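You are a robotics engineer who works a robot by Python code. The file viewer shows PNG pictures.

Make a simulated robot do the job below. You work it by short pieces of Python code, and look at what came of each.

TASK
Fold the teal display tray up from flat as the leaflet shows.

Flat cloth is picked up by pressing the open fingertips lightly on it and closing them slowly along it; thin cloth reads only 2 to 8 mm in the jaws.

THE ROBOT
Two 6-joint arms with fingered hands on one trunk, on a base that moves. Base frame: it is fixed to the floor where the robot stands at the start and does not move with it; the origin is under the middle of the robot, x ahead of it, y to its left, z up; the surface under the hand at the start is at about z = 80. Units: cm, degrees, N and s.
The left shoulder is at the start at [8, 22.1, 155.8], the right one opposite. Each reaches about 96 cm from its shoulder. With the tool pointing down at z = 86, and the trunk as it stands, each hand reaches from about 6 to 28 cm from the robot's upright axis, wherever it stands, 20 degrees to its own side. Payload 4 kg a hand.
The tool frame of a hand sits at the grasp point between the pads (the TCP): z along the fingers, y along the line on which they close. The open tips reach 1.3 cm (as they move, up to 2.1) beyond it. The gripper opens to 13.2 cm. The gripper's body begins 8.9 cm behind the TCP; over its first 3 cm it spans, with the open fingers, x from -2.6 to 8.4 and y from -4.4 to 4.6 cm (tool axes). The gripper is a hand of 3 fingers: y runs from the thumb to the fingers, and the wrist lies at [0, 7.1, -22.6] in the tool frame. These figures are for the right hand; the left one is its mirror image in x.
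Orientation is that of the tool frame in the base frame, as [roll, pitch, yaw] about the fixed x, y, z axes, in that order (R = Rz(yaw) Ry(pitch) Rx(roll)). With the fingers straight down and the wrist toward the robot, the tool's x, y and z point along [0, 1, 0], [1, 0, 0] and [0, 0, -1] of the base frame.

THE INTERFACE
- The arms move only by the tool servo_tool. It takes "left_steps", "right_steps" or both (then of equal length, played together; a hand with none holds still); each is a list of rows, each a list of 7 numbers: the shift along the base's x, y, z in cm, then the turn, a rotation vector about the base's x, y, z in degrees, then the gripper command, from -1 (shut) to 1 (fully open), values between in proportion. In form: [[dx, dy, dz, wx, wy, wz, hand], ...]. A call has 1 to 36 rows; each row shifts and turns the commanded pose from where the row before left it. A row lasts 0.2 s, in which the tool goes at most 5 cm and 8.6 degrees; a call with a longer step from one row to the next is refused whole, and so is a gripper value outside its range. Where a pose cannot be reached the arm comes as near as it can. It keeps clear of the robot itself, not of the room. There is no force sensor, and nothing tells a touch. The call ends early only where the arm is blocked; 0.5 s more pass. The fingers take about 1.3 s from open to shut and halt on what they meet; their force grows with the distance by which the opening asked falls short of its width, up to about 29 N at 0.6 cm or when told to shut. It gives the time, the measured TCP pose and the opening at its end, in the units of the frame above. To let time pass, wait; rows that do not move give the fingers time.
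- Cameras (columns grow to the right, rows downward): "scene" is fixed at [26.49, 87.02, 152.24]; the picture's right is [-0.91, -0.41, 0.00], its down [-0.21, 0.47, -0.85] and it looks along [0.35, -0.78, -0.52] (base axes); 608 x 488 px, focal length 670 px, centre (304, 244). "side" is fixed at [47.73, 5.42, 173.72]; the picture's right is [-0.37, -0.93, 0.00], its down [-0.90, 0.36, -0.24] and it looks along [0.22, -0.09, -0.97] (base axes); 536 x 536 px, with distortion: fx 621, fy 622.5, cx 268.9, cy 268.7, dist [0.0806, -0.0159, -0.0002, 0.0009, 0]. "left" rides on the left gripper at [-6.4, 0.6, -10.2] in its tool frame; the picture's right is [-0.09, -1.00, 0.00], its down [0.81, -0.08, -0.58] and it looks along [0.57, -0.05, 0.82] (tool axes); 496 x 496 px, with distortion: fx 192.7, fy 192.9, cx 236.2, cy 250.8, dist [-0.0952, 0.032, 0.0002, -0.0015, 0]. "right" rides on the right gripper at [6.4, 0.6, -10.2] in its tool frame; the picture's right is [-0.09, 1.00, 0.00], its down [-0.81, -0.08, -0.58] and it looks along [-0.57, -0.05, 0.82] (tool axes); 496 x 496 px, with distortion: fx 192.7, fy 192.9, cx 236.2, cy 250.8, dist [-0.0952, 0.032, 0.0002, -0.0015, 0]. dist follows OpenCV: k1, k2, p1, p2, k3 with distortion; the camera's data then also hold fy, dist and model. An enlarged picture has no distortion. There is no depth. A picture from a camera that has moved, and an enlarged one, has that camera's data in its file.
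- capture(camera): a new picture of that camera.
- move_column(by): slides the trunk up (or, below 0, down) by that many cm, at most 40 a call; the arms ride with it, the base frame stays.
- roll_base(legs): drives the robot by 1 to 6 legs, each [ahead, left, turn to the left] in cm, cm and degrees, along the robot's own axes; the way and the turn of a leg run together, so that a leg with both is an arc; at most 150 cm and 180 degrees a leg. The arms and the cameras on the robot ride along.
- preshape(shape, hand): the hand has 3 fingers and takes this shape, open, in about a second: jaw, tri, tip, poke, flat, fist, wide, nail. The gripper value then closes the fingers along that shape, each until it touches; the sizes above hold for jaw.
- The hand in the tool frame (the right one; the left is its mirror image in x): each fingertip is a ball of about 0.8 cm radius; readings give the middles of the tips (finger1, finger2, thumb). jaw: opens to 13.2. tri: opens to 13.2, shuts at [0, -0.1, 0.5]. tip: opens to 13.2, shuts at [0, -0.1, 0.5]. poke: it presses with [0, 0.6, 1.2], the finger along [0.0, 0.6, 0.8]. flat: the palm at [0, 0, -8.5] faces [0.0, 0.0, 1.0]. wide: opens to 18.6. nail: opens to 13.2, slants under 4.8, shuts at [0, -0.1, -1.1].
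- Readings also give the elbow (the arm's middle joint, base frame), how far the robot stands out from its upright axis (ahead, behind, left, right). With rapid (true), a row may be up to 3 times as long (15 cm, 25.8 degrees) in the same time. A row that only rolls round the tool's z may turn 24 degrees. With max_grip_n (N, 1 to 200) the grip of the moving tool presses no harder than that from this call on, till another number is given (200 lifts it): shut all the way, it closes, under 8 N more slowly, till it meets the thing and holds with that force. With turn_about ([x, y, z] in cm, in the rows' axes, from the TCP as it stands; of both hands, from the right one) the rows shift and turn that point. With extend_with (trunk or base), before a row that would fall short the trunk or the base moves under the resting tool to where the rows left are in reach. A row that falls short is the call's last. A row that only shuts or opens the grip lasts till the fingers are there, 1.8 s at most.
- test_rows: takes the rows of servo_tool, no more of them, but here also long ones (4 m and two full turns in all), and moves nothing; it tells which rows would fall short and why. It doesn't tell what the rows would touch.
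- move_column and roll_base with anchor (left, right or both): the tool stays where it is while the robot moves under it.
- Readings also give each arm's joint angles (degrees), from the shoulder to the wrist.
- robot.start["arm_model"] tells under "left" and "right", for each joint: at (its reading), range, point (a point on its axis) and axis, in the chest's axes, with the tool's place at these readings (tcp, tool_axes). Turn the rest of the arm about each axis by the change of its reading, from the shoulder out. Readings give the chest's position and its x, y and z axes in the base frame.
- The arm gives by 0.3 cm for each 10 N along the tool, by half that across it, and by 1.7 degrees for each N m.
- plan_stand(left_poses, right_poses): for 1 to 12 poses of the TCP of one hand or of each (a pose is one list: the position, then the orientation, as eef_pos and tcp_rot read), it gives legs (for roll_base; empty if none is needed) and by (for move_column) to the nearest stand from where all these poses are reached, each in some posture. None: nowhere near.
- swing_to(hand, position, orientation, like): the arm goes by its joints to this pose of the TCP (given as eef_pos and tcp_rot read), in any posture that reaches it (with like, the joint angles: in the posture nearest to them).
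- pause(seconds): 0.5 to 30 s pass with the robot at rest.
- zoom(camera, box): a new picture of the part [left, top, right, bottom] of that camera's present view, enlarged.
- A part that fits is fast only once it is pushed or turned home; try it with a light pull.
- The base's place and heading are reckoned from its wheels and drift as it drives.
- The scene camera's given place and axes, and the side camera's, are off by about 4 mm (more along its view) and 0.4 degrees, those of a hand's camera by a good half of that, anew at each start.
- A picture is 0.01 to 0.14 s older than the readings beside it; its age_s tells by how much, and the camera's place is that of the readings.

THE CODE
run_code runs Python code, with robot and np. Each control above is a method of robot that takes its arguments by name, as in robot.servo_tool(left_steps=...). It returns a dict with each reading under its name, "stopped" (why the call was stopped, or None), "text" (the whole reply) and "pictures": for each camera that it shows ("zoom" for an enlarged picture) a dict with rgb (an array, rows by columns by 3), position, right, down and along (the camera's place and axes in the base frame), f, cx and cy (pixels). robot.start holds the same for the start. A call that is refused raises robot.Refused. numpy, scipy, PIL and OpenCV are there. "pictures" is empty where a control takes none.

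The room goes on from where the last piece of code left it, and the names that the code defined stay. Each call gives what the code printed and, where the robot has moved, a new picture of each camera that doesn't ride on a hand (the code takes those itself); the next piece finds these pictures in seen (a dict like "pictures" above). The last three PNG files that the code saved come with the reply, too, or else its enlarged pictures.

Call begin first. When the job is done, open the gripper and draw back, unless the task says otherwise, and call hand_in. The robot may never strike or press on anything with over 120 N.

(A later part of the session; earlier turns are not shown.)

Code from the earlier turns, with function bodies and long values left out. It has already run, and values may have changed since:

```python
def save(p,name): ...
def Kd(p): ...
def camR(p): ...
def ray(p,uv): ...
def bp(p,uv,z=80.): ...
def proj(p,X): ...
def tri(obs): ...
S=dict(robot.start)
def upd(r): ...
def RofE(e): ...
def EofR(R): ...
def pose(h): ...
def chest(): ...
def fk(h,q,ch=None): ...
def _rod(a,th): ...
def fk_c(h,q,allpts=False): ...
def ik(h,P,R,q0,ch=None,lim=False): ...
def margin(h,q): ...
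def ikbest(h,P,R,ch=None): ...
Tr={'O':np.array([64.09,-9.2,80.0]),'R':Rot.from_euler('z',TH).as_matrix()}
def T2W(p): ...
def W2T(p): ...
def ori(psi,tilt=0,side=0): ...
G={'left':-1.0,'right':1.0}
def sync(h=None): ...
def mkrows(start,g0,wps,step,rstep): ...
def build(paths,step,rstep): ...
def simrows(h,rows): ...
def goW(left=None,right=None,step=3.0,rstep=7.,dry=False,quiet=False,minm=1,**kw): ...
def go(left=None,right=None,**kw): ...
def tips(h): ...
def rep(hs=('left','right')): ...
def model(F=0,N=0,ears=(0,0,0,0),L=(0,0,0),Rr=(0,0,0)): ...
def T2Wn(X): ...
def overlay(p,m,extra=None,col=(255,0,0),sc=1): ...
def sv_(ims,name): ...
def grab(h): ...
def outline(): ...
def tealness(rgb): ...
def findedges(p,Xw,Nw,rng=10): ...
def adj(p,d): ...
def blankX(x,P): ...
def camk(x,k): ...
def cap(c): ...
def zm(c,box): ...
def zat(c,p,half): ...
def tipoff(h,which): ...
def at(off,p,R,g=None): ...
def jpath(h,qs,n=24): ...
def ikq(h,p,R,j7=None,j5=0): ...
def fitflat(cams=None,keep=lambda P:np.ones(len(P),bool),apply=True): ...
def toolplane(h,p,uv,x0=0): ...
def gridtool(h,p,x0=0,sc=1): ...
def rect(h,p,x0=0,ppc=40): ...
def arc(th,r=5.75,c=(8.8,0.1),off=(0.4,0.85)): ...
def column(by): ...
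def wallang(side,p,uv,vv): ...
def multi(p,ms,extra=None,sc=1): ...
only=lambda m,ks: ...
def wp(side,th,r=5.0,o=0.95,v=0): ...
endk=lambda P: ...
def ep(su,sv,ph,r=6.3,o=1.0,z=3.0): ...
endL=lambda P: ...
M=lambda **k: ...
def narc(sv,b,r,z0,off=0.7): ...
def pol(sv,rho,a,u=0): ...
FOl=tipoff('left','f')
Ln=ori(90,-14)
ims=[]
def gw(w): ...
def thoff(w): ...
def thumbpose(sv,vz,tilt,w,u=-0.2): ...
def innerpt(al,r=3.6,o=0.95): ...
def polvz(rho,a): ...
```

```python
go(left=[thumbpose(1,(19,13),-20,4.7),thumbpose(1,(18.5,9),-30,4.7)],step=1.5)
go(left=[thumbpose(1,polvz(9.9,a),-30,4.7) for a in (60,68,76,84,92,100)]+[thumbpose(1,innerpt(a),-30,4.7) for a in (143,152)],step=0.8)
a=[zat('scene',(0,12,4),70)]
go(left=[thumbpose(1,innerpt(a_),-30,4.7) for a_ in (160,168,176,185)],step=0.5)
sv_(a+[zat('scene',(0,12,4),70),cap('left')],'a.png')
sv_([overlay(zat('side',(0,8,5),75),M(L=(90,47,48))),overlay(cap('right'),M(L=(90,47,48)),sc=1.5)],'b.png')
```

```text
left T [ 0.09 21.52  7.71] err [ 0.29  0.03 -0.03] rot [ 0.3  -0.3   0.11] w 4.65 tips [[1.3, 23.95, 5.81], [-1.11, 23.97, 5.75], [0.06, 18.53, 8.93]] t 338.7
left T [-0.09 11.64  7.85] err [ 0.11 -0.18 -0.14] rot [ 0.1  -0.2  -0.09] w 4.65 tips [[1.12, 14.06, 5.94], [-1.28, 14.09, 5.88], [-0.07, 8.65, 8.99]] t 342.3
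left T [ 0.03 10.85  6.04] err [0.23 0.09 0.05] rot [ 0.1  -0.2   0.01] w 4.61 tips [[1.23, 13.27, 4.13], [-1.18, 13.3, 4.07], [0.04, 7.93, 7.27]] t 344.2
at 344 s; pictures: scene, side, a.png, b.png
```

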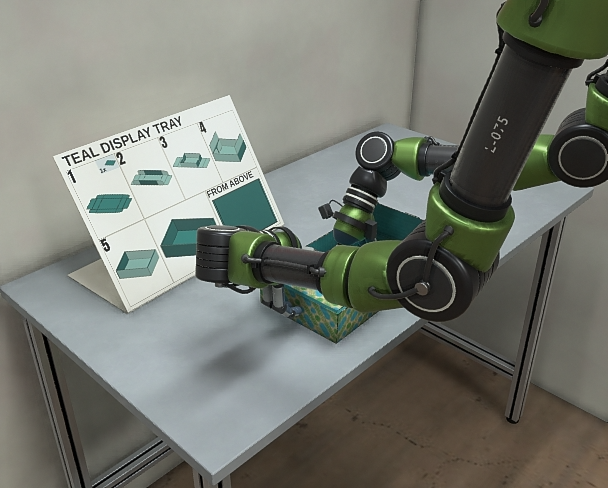

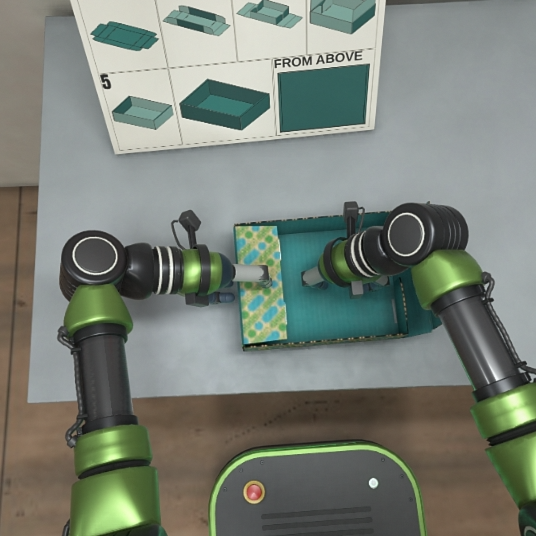

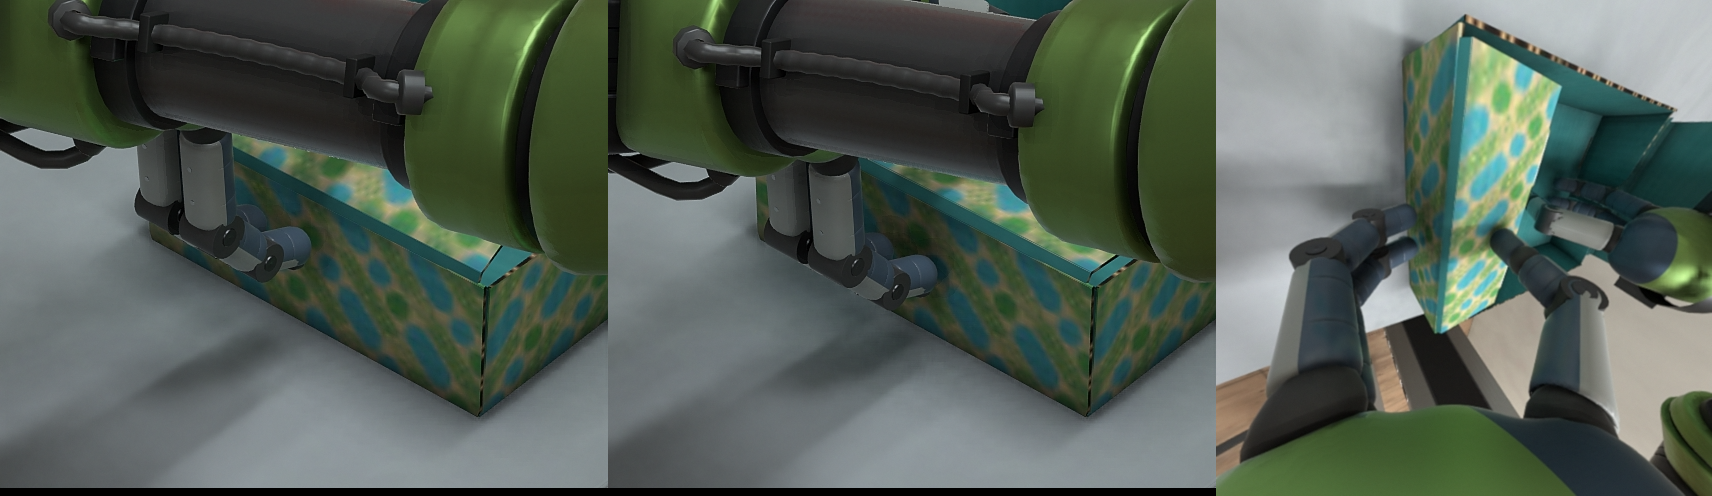

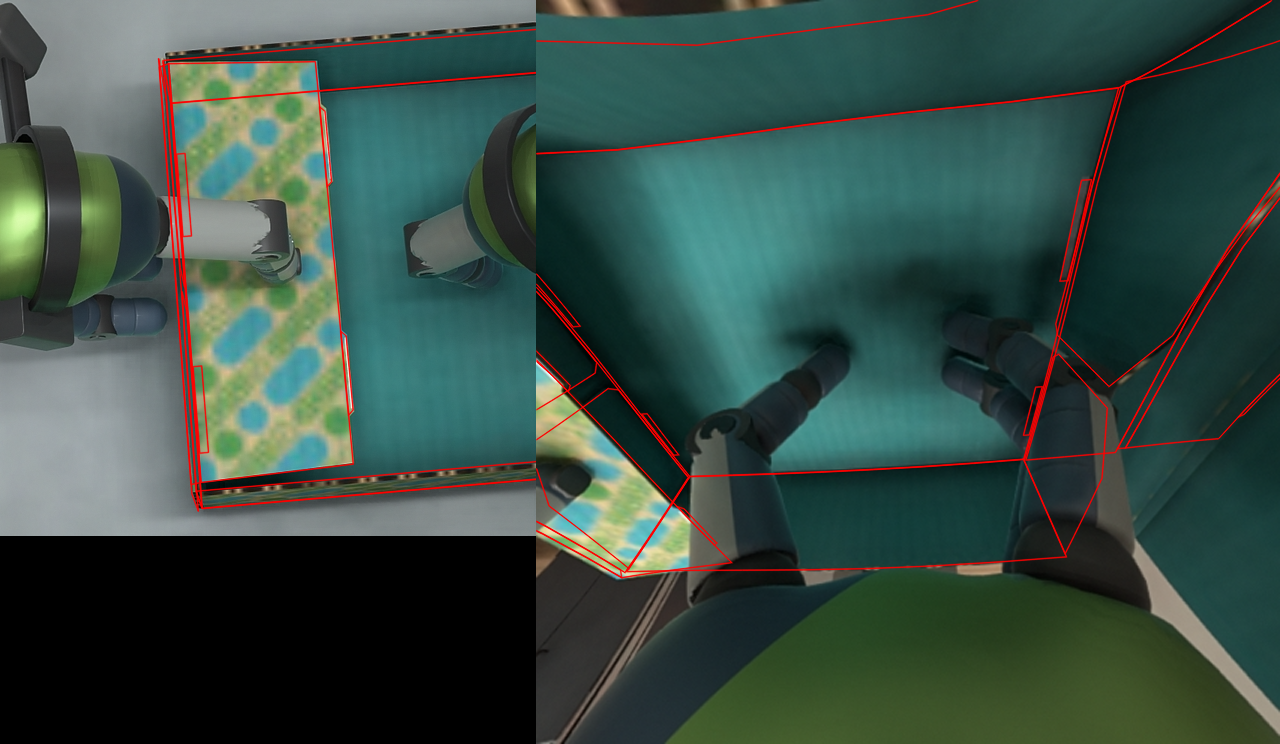

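```python
def pinch(sv,th,fi,u=-0.2,w=None):
    th=np.array(th,float);fi=np.array(fi,float);d=fi-th; D=np.linalg.norm(d)
    tilt=np.degrees(np.arcsin(d[1]/D)); ww=D-1.65 if w is None else w
    R=ori(90*sv,tilt); m=(th+fi)/2
    return at([0,-0.04,0.44],[u,sv*m[0],m[1]],R,gw(ww))
plan=[(195,(12.85,4.0)),(210,(12.8,4.0)),(222,(12.8,4.0)),(234,(12.8,3.9)),(244,(12.75,3.8))]
for al,f in plan:
    w=pinch(1,innerpt(al),f); print(al,round((w[2]+1)*6.6,2))
ims=[]
for al,f in plan:
    w=pinch(1,innerpt(al),f); go(left=[w],step=0.4,rstep=4)
    if al in(222,244): ims.append(zat('left',(0,11,4),170))
sv_(ims+[zat('side',(0,9,4),70)],'a.png')
sv_([zat('right',(-2,11,2),110),zat('scene',(0,12,4),70)],'b.png')
```

```text
195 4.11
210 3.6
222 3.18
234 2.71
244 2.23
left T [ 0.02 10.44  5.63] err [ 0.22 -0.06 -0.03] rot [ 0.18 -0.4   0.11] w 3.93 tips [[1.11, 12.78, 3.95], [-1.24, 12.67, 3.89], [0.02, 7.55, 6.6]] t 345.2
left T [-0.06 10.49  5.26] err [0.14 0.03 0.07] rot [-0.06 -0.5   0.01] w 3.63 tips [[1.14, 12.74, 4.0], [-1.24, 12.77, 3.98], [-0.08, 7.76, 5.69]] t 346.2
left T [ 0.12 10.55  4.91] err [0.32 0.03 0.09] rot [ 0.09 -0.4   0.01] w 2.75 tips [[1.29, 12.64, 3.97], [-1.08, 12.59, 4.02], [0.09, 8.31, 4.85]] t 348.0
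left T [-0.03 10.61  4.29] err [ 0.17 -0.07 -0.13] rot [ 0.18 -0.3   0.01] w 2.5 tips [[1.17, 12.51, 3.82], [-1.23, 12.51, 3.82], [-0.0, 8.82, 4.11]] t 349.1
left T [ 0.03 10.83  4.12] err [ 0.23  0.   -0.  ] rot [ 0.17 -0.3   0.11] w 1.9 tips [[1.24, 12.59, 3.76], [-1.15, 12.6, 3.64], [0.09, 9.45, 3.84]] t 350.1
at 351 s; pictures: scene, side, a.png, b.png
```

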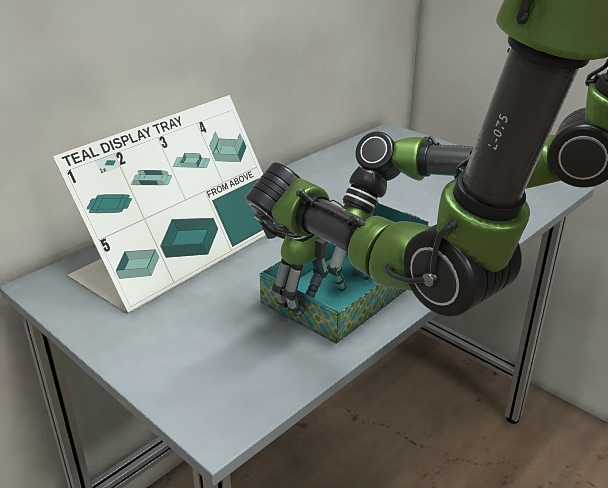

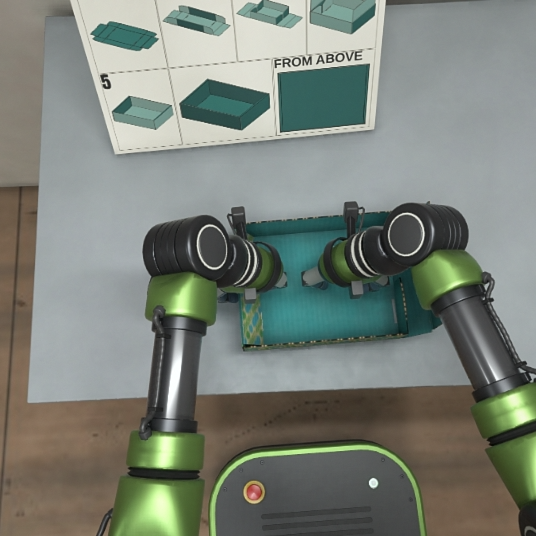

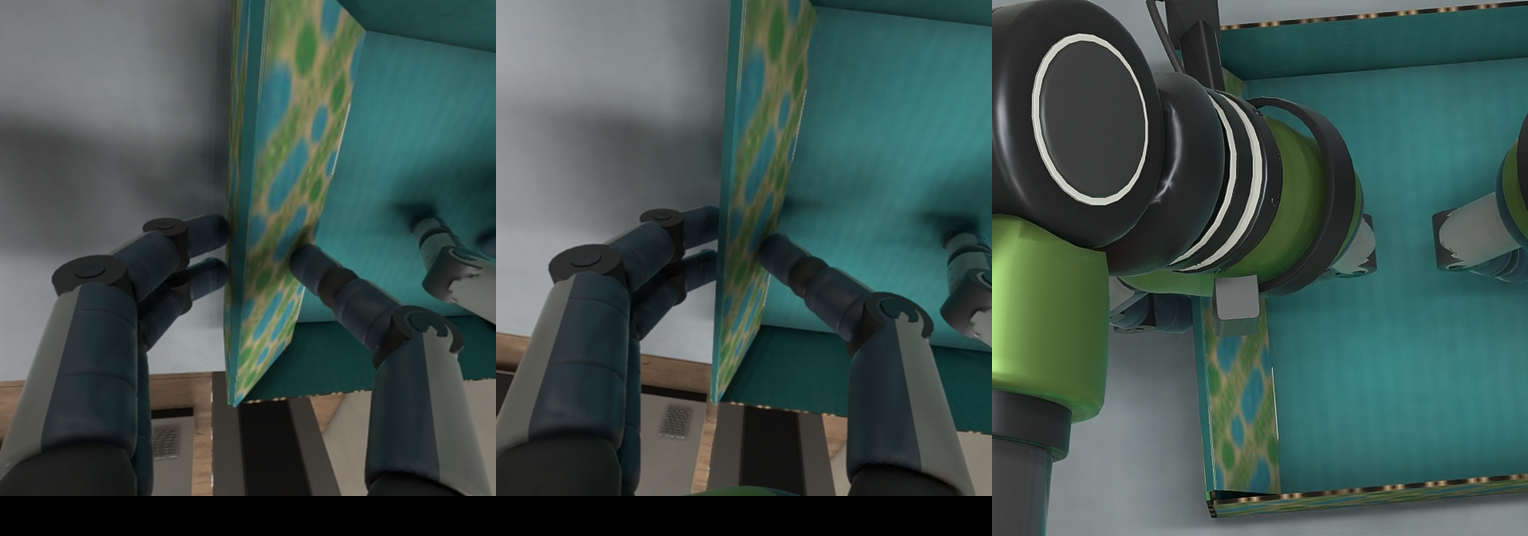

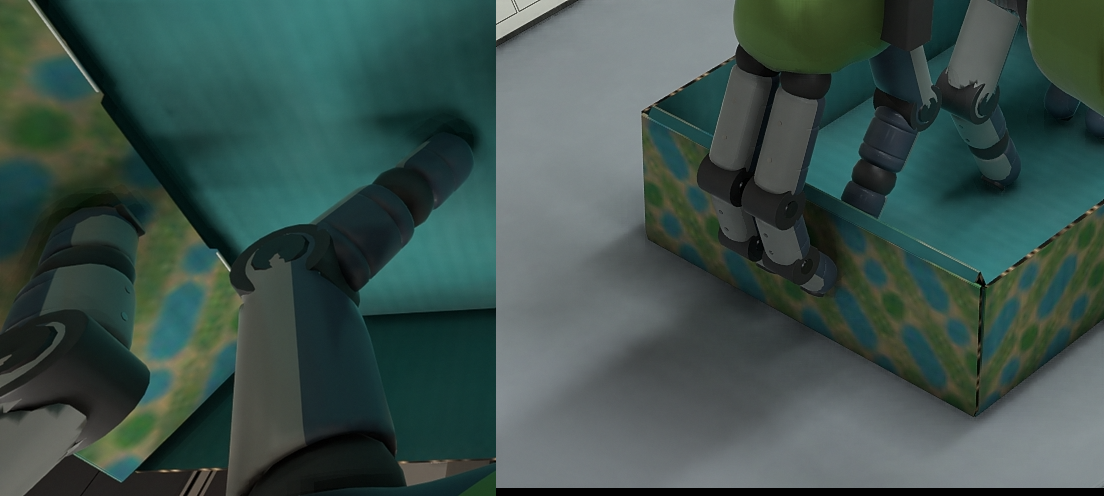

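```python
ims=[];im2=[]
for al,f in [(254,(12.75,3.5)),(262,(12.75,3.2)),(270,(12.75,3.0))]:
    w=pinch(1,innerpt(al),f); print(round((w[2]+1)*6.6,2)); go(left=[w],step=0.4,rstep=4)
    ims.append(zat('right',(2,11,1),70)); im2.append(zat('side',(-5,11,2),25))
sv_(ims,'a.png');sv_(im2,'b.png')
```

```text
1.72
left T [-0.02 11.24  3.71] err [ 0.18  0.17 -0.05] rot [ 0.36 -0.5  -0.19] w 1.58 tips [[1.18, 12.69, 3.47], [-1.25, 12.67, 3.5], [-0.01, 10.19, 3.35]] t 351.6
1.26
left T [ 0.02 11.43  3.28] err [ 0.22  0.14 -0.19] rot [ 0.21 -0.1  -0.19] w 1.22 tips [[1.21, 12.6, 3.19], [-1.16, 12.61, 3.16], [0.07, 10.56, 3.01]] t 352.7
0.78
left T [-0.13 11.49  3.3 ] err [ 0.07 -0.03  0.03] rot [ 0.3  -0.3  -0.09] w 1.07 tips [[0.99, 12.48, 3.08], [-1.34, 12.54, 3.03], [-0.02, 10.66, 2.93]] t 353.5
at 353 s; pictures: scene, side, a.png, b.png
```

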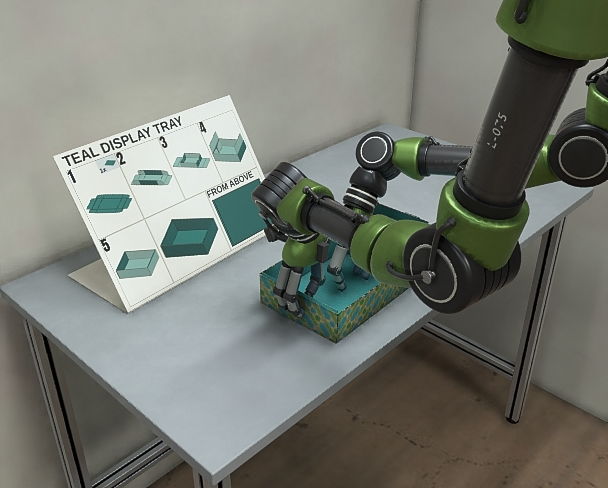

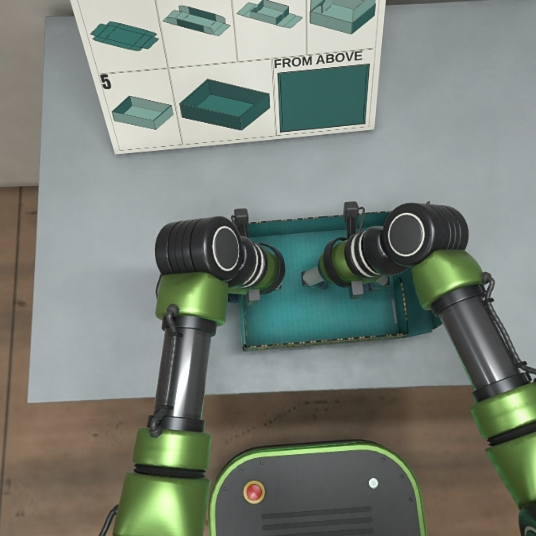

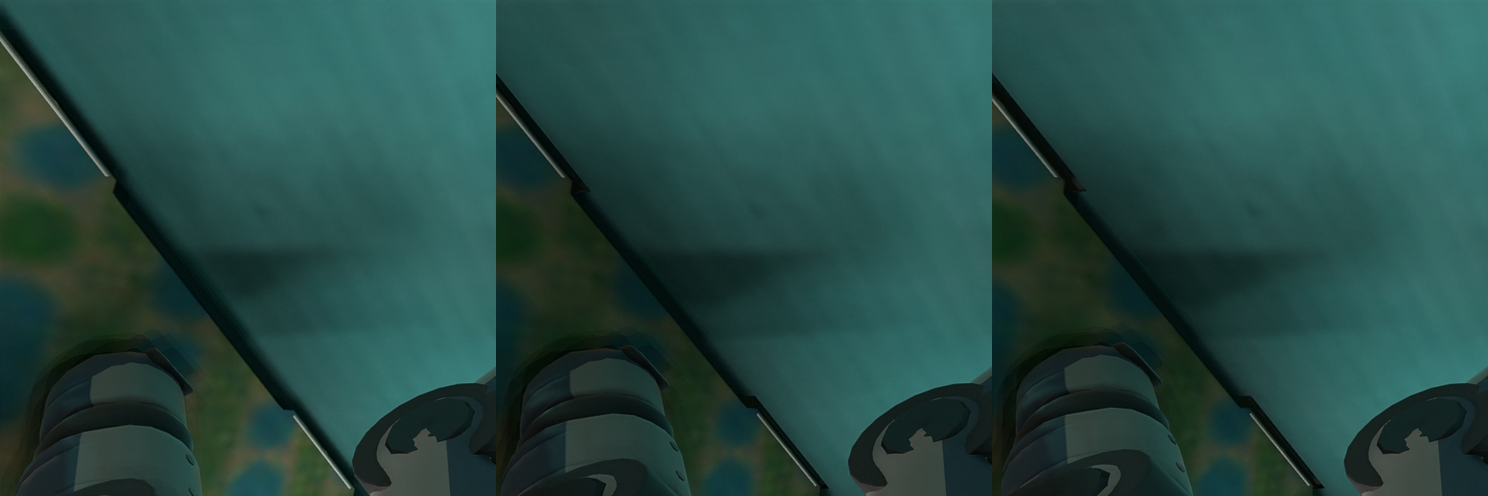

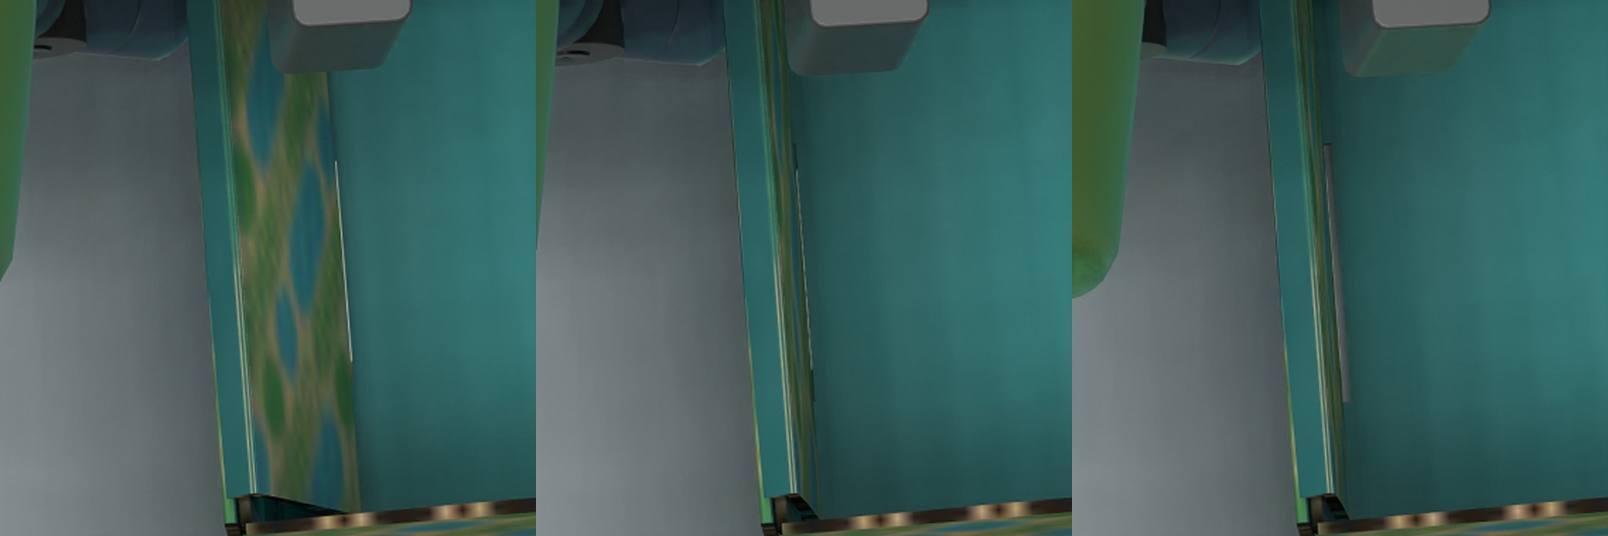

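```python
w=pinch(1,(9.3,2.8),(12.75,3.0)); go(left=[w,w,w],step=0.4)
sv_([zat('right',(3,11,1),50),zat('side',(-5,11,2),25),zat('left',(4,11,2),120)],'a.png')
```

```text
left T [ 0.03 11.03  3.37] err [ 0.23 -0.01  0.02] rot [ 0.28 -0.3  -0.19] w 1.78 tips [[1.25, 12.61, 3.02], [-1.12, 12.62, 3.07], [-0.02, 9.82, 3.02]] t 354.9
at 355 s; pictures: scene, side, a.png
```

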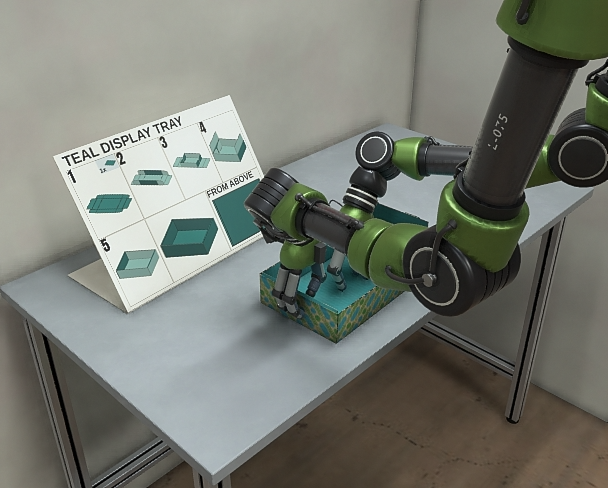

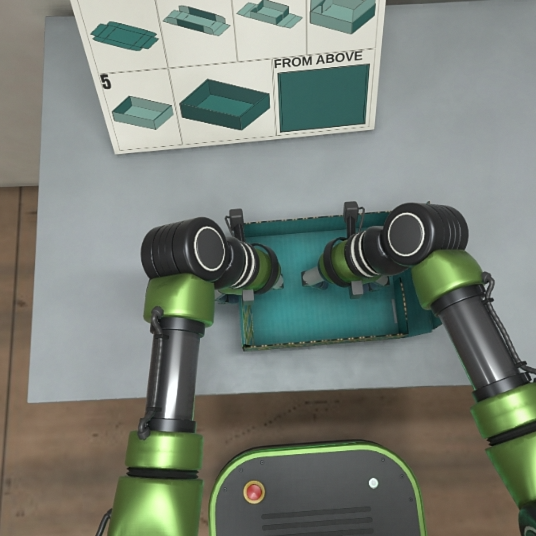

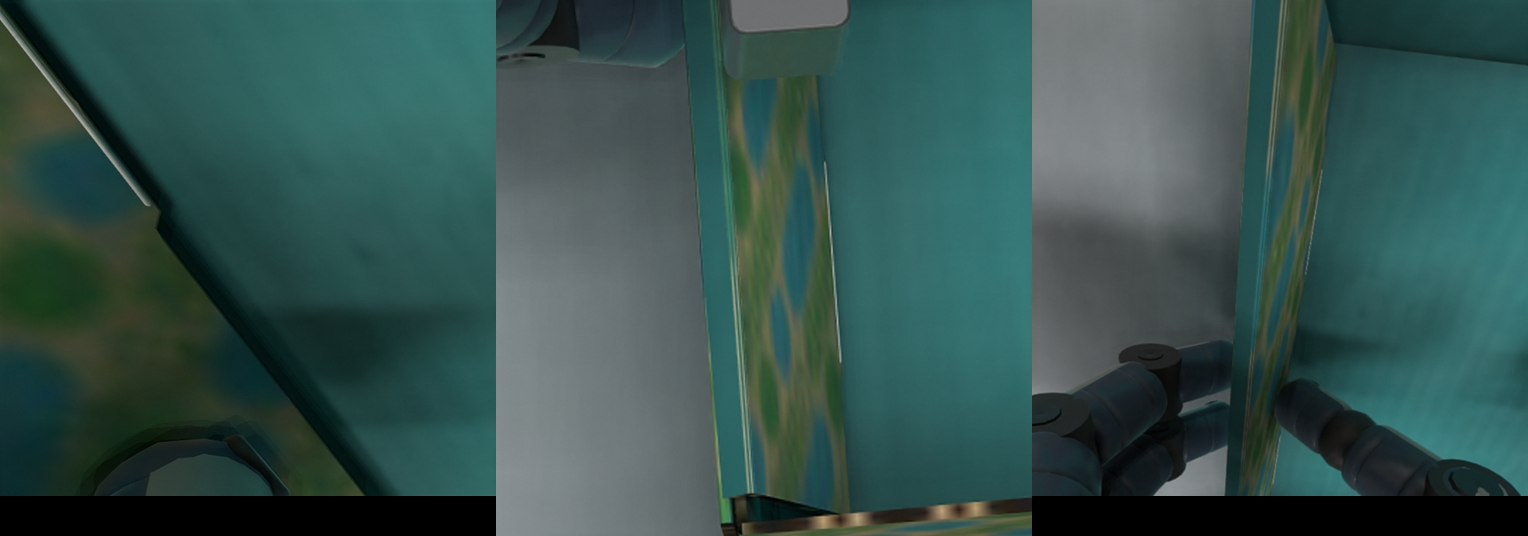

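```python
pr=zat('right',(3,10.5,0.3),42); ps=zat('scene',(-8.8,11.5,6),14); pl=zat('left',(3.2,10.5,0.3),42); pd=zat('side',(-5,11,2),25)
sv_([pr,pl],'a.png'); sv_([ps,zat('scene',(8.8,11.5,6),14),pd],'b.png')
```

```text
at 355 s; pictures: a.png, b.png
```

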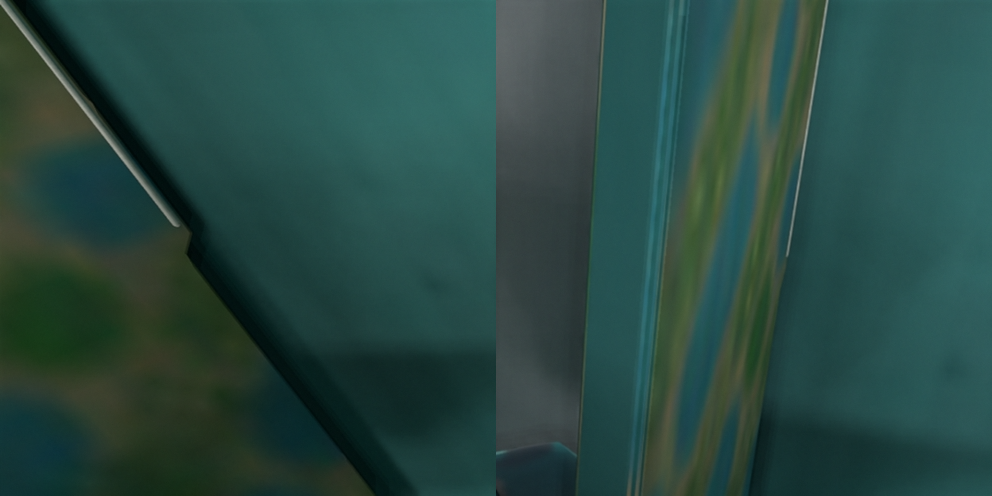

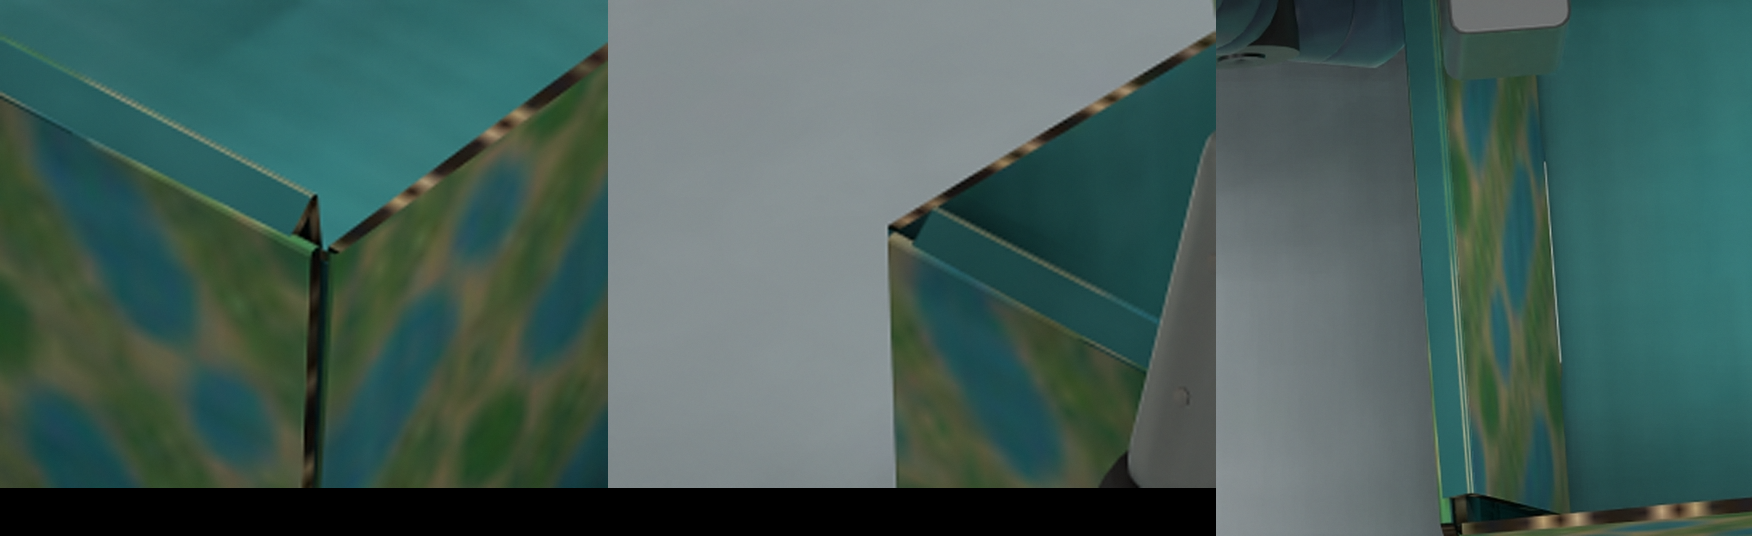

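```python
def onu(p,uv,u):
    o=W2T(p['position']); v=ray(p,uv)@Tr['R']; return o+v*((u-o[0])/v[:,0])[:,None]
print(onu(ps,[(292,236),(316,196),(313,250)],-8.62))
X,res_=tri([(pr,(178,224)),(pl,(292,256))]); print(W2T(X),res_)
print('strip side',W2T(bp(pd,[(329,162),(345,361)],80.3)))
print(onu(pr,[(178,224),(191,232),(188,253)],3.3))
```

```text
[[-8.62 11.71  6.25]
 [-8.62 11.33  6.55]
 [-8.62 11.36  5.87]]
[ 3.41 10.05  0.68] [np.float64(0.031963883654806596), np.float64(0.031963883654797326)]
strip side [[-3.25 10.13  0.3 ]
 [-6.1  10.13  0.3 ]]
[[ 3.3  10.64  0.19]
 [ 3.3  10.11  0.55]
 [ 3.3   9.4   1.31]]
at 355 s; pictures: none, as the robot has not moved
```

```python
ims=[zat('scene',(-8.8,11.5,6),14)]; im2=[]
for th,fi in [((10.0,2.5),(12.7,2.8)),((10.3,2.0),(12.7,2.3)),((10.3,1.5),(12.7,1.8))]:
    w=pinch(1,th,fi,w=1.25); go(left=[w],step=0.25,rstep=3)
    ims.append(zat('scene',(-8.8,11.5,6),14)); im2.append(zat('right',(3,11,0.3),42))
sv_([i['rgb'][100:400,150:450] for i in ims],'a.png'); sv_(im2,'b.png')
```

```text
left T [ 0.06 11.24  3.03] err [ 0.26 -0.1  -0.07] rot [ 0.06 -0.3   0.01] w 1.22 tips [[1.28, 12.33, 2.88], [-1.16, 12.35, 2.76], [0.1, 10.54, 2.81]] t 355.9
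left T [-0.09 11.28  2.42] err [ 0.11 -0.21 -0.18] rot [ 0.07 -0.4  -0.09] w 1.34 tips [[1.07, 12.71, 2.09], [-1.21, 12.66, 2.09], [-0.1, 9.87, 1.85]] t 357.2
left T [-0.06 11.33  2.04] err [ 0.14 -0.16 -0.06] rot [ 0.07 -0.4  -0.09] w 1.28 tips [[1.1, 12.76, 1.71], [-1.25, 12.79, 1.67], [-0.09, 9.8, 1.45]] t 358.4
at 359 s; pictures: scene, side, a.png, b.png
```

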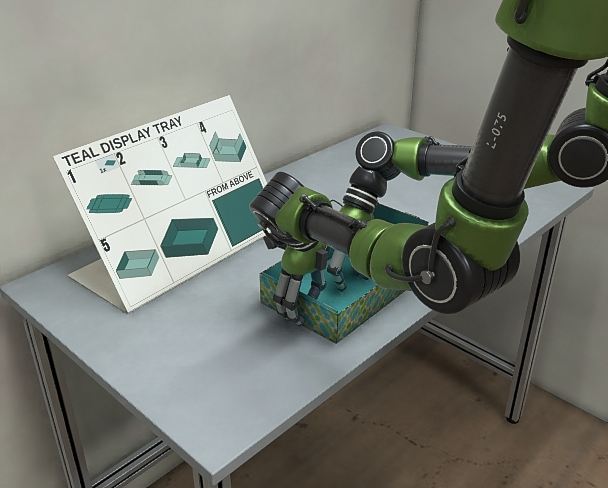

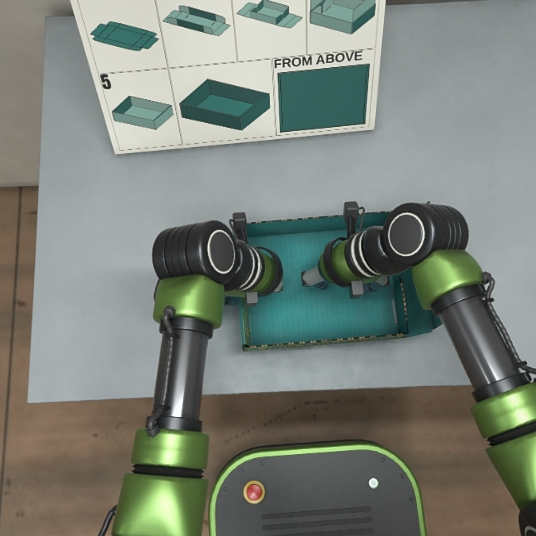

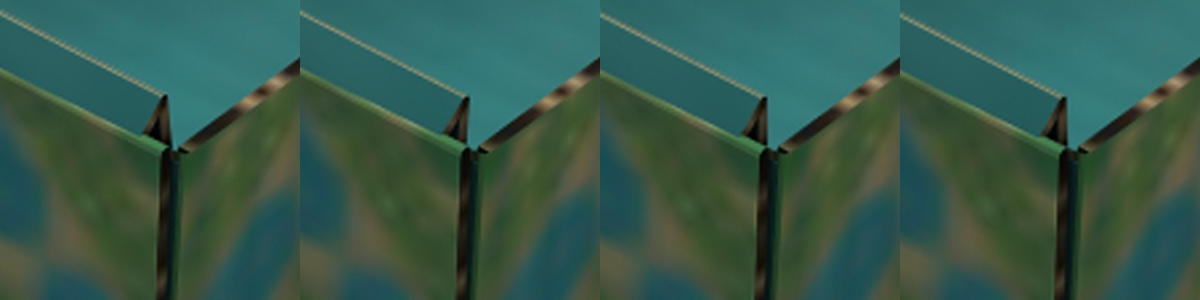

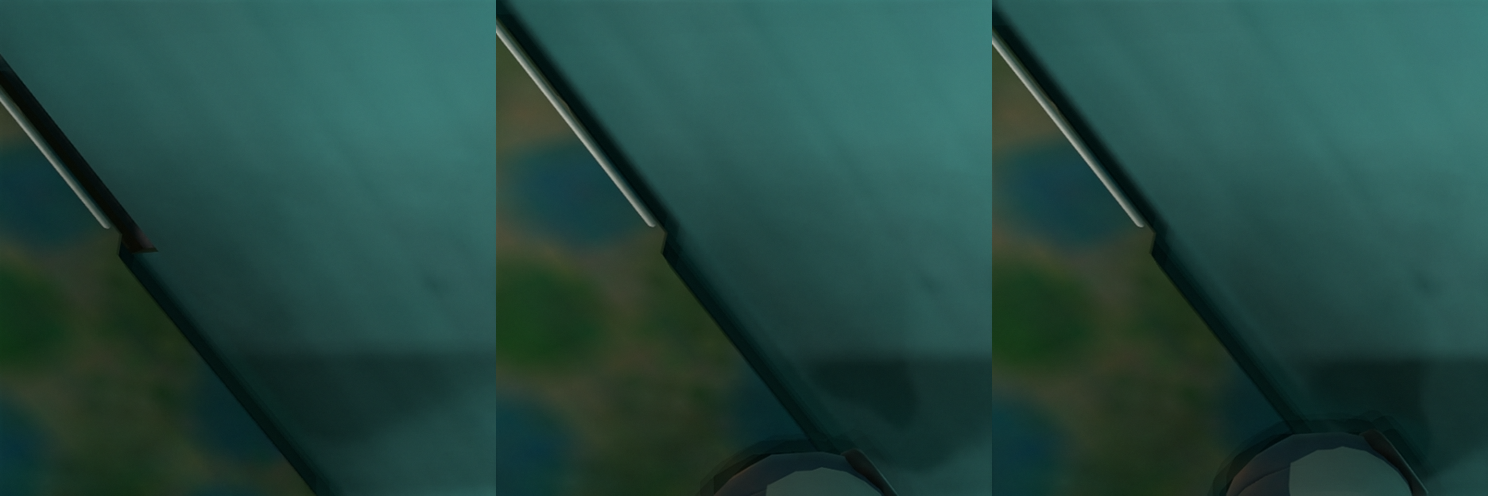

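```python
p1=zat('side',(-8.6,11.5,6.2),12); p2=zat('left',(7.5,11.5,6.3),60); p3=zat('right',(-8,11.3,5.5),42); p4=zat('left',(-8.3,11.5,6.3),42)
sv_([p1,p3],'a.png'); sv_([p2,p4],'b.png')
import os; print(len(os.listdir('.')), sorted(os.listdir('.'))[-12:])
```

```text
11 ['.link', '.mark', '.new', '.shown', 'a.png', 'b.png', 'c.png', 'cal.pk', 'now.json', 'pics', 'printed.txt']
at 359 s; pictures: a.png, b.png
```

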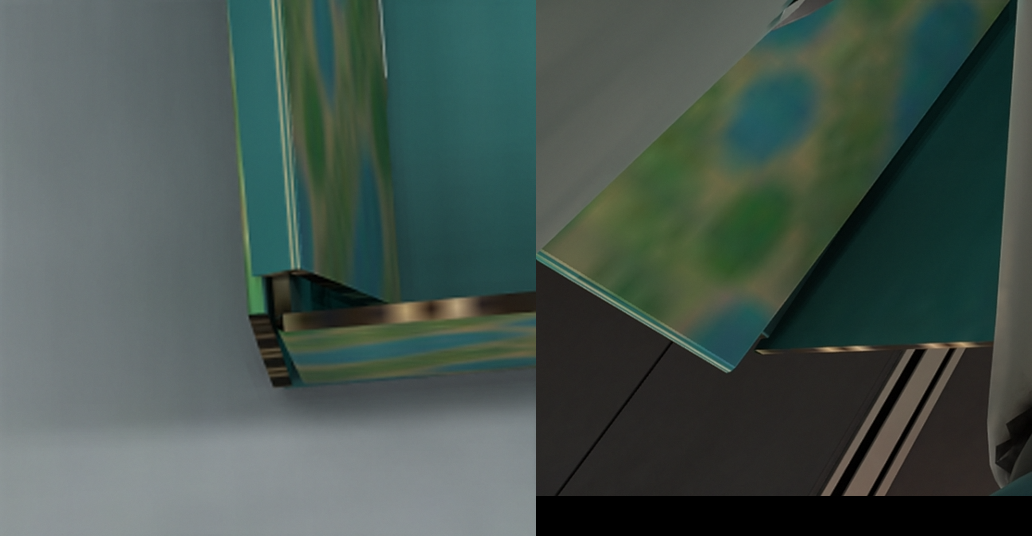

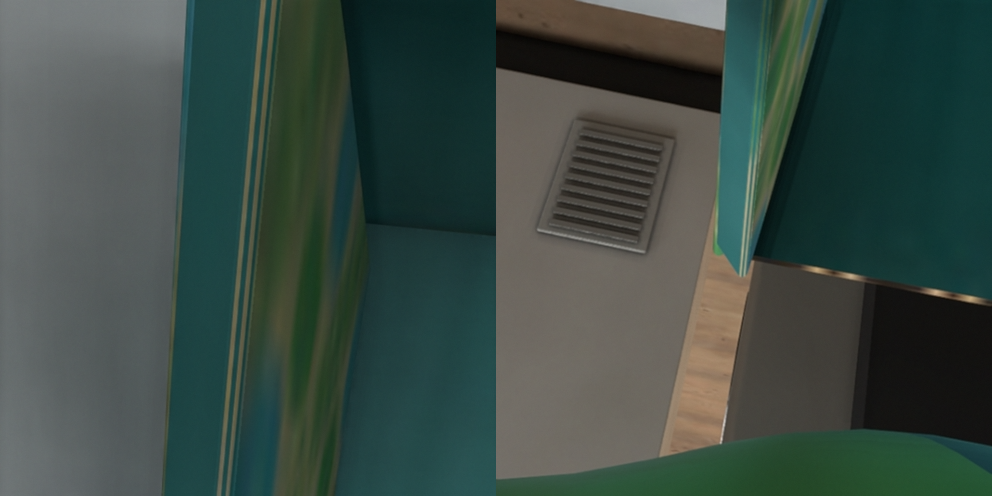

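```python
w=pinch(1,(10.5,2.0),(12.7,2.1),w=0); go(left=[w]*6,step=0.3,max_grip_n=9)
sv_([zat('right',(3,11,0.3),42),zat('side',(-5,11,2),25)],'a.png')
go(right=[([0,-4,11],None)]); go(right=[([-2,-4,11],None,1.0)]*8)
THr=tipoff('right','th'); Rr_=ori(-90)
go(right=[at(THr,[-6.5,4,10],Rr_),at(THr,[-6.5,11.4,9],Rr_),at(THr,[-6.5,11.4,7.8],Rr_)],step=1.5)
sv_([zat('scene',(-6.5,11.5,7),28),zat('side',(-6.5,11.5,7),25),zat('right',(-6.5,11.5,7),60)],'b.png')
```

```text
left T [ 0.02 11.68  2.22] err [ 0.22  0.06 -0.27] rot [ 0.1  -0.3  -0.09] w 0.81 tips [[1.26, 12.58, 1.81], [-1.21, 12.6, 1.78], [-0.01, 10.57, 2.01]] t 360.0
right T [ 0.01 -3.92 10.84] err [ 0.01  0.08 -0.16] rot [-0.    0.2   0.11] w 5.0 tips [[1.19, -7.13, 10.32], [-1.27, -7.09, 10.35], [-0.06, -0.56, 10.42]] t 361.3
right T [-2.   -3.93 10.83] err [-0.    0.07 -0.17] rot [-0.    0.3   0.11] w 13.12 tips [[-0.77, -11.25, 10.33], [-3.17, -11.31, 10.34], [-1.99, 3.61, 10.47]] t 363.0
right T [-6.46  3.94  8.09] err [ 0.07  0.07 -0.07] rot [-0.1   0.3   0.11] w 13.12 tips [[-5.23, -3.39, 7.6], [-7.63, -3.45, 7.62], [-6.44, 11.46, 7.71]] t 365.6
at 366 s; pictures: scene, side, a.png, b.png
```

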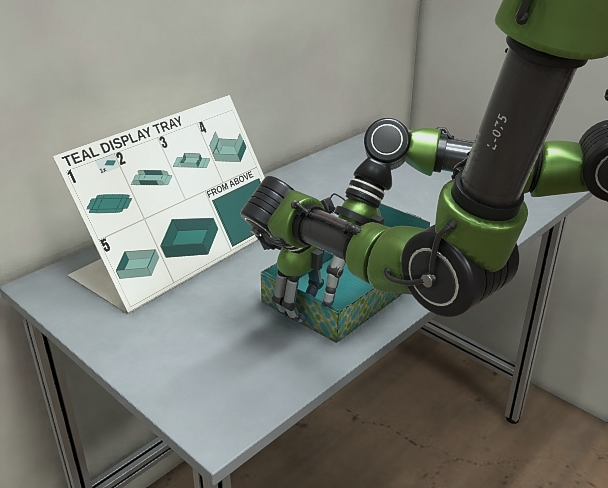

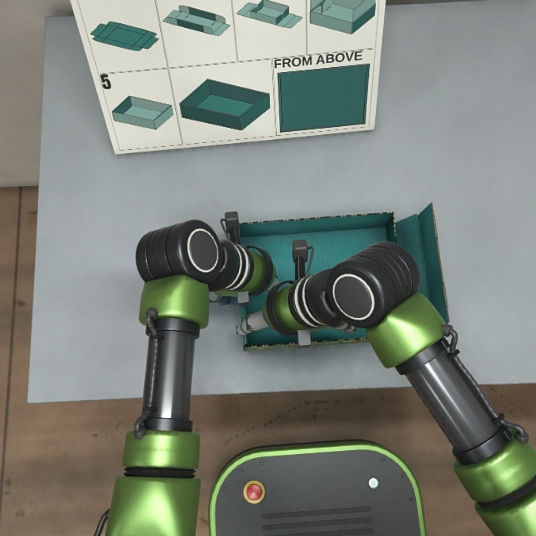

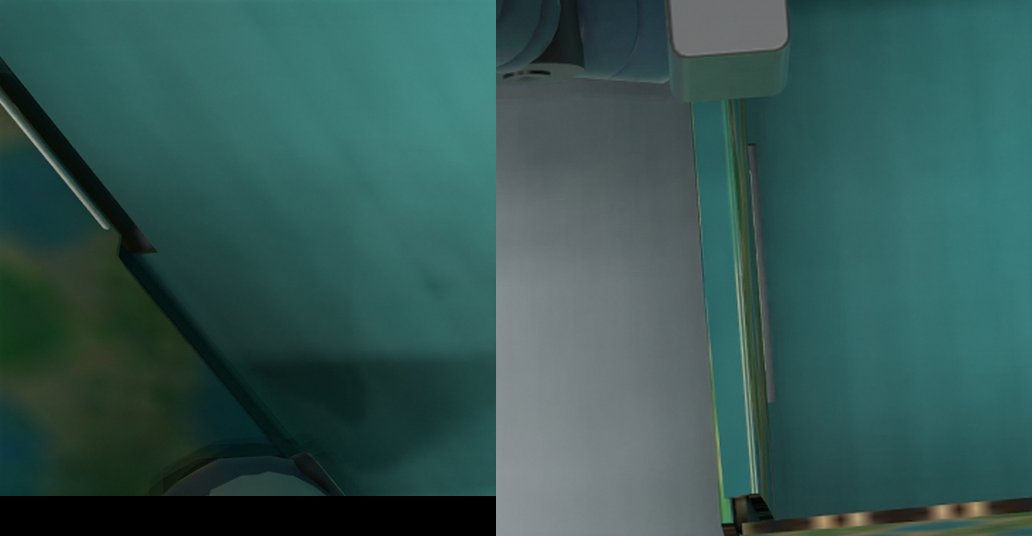

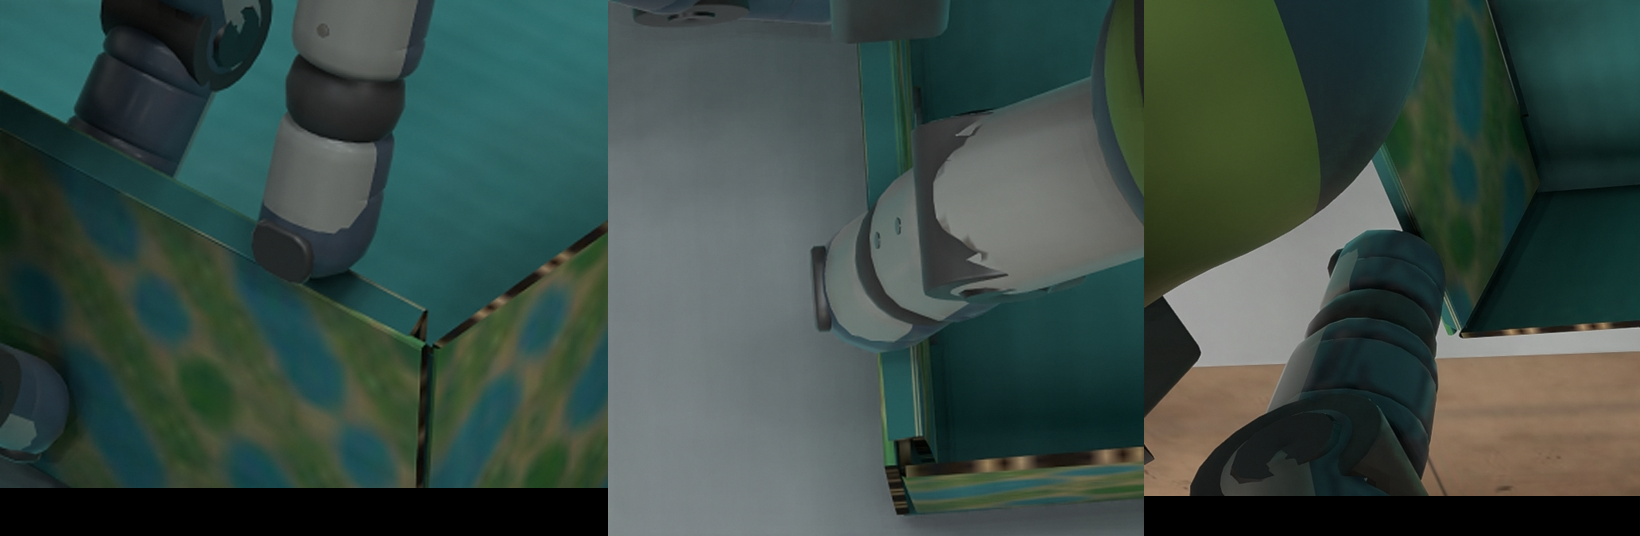

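```python
ims=[];im2=[]
for z in (7.6,7.2,6.9,6.6):
    go(right=[at(THr,[-6.5,11.05,z],Rr_)],step=0.3)
    ims.append(zat('scene',(-7.8,11.5,6.5),18)); im2.append(zat('right',(3.3,11.3,0.3),42) if 0 else zat('right',(-6,11.3,1.5),50))
sv_([i['rgb'][:,100:550] for i in ims],'a.png'); sv_(im2,'b.png')
```

```text
right T [-6.52  3.54  7.97] err [0.01 0.02 0.01] rot [-0.    0.2   0.11] w 13.12 tips [[-5.29, -3.79, 7.47], [-7.69, -3.84, 7.48], [-6.5, 11.07, 7.61]] t 366.4
right T [-6.4   3.62  7.8 ] err [0.13 0.1  0.24] rot [0.2  0.3  0.01] w 13.2 tips [[-5.18, -3.71, 7.27], [-7.58, -3.76, 7.29], [-6.37, 11.15, 7.46]] t 367.2
right T [-6.39  3.59  7.33] err [0.14 0.07 0.07] rot [0.8  0.3  0.11] w 13.1 tips [[-5.16, -3.73, 6.73], [-7.56, -3.78, 6.74], [-6.46, 11.23, 7.12]] t 368.0
right T [-6.38  3.71  7.17] err [0.15 0.19 0.21] rot [0.9  0.2  0.11] w 13.18 tips [[-5.15, -3.61, 6.56], [-7.55, -3.67, 6.56], [-6.33, 11.41, 6.9]] t 368.8
at 369 s; pictures: scene, side, a.png, b.png
```

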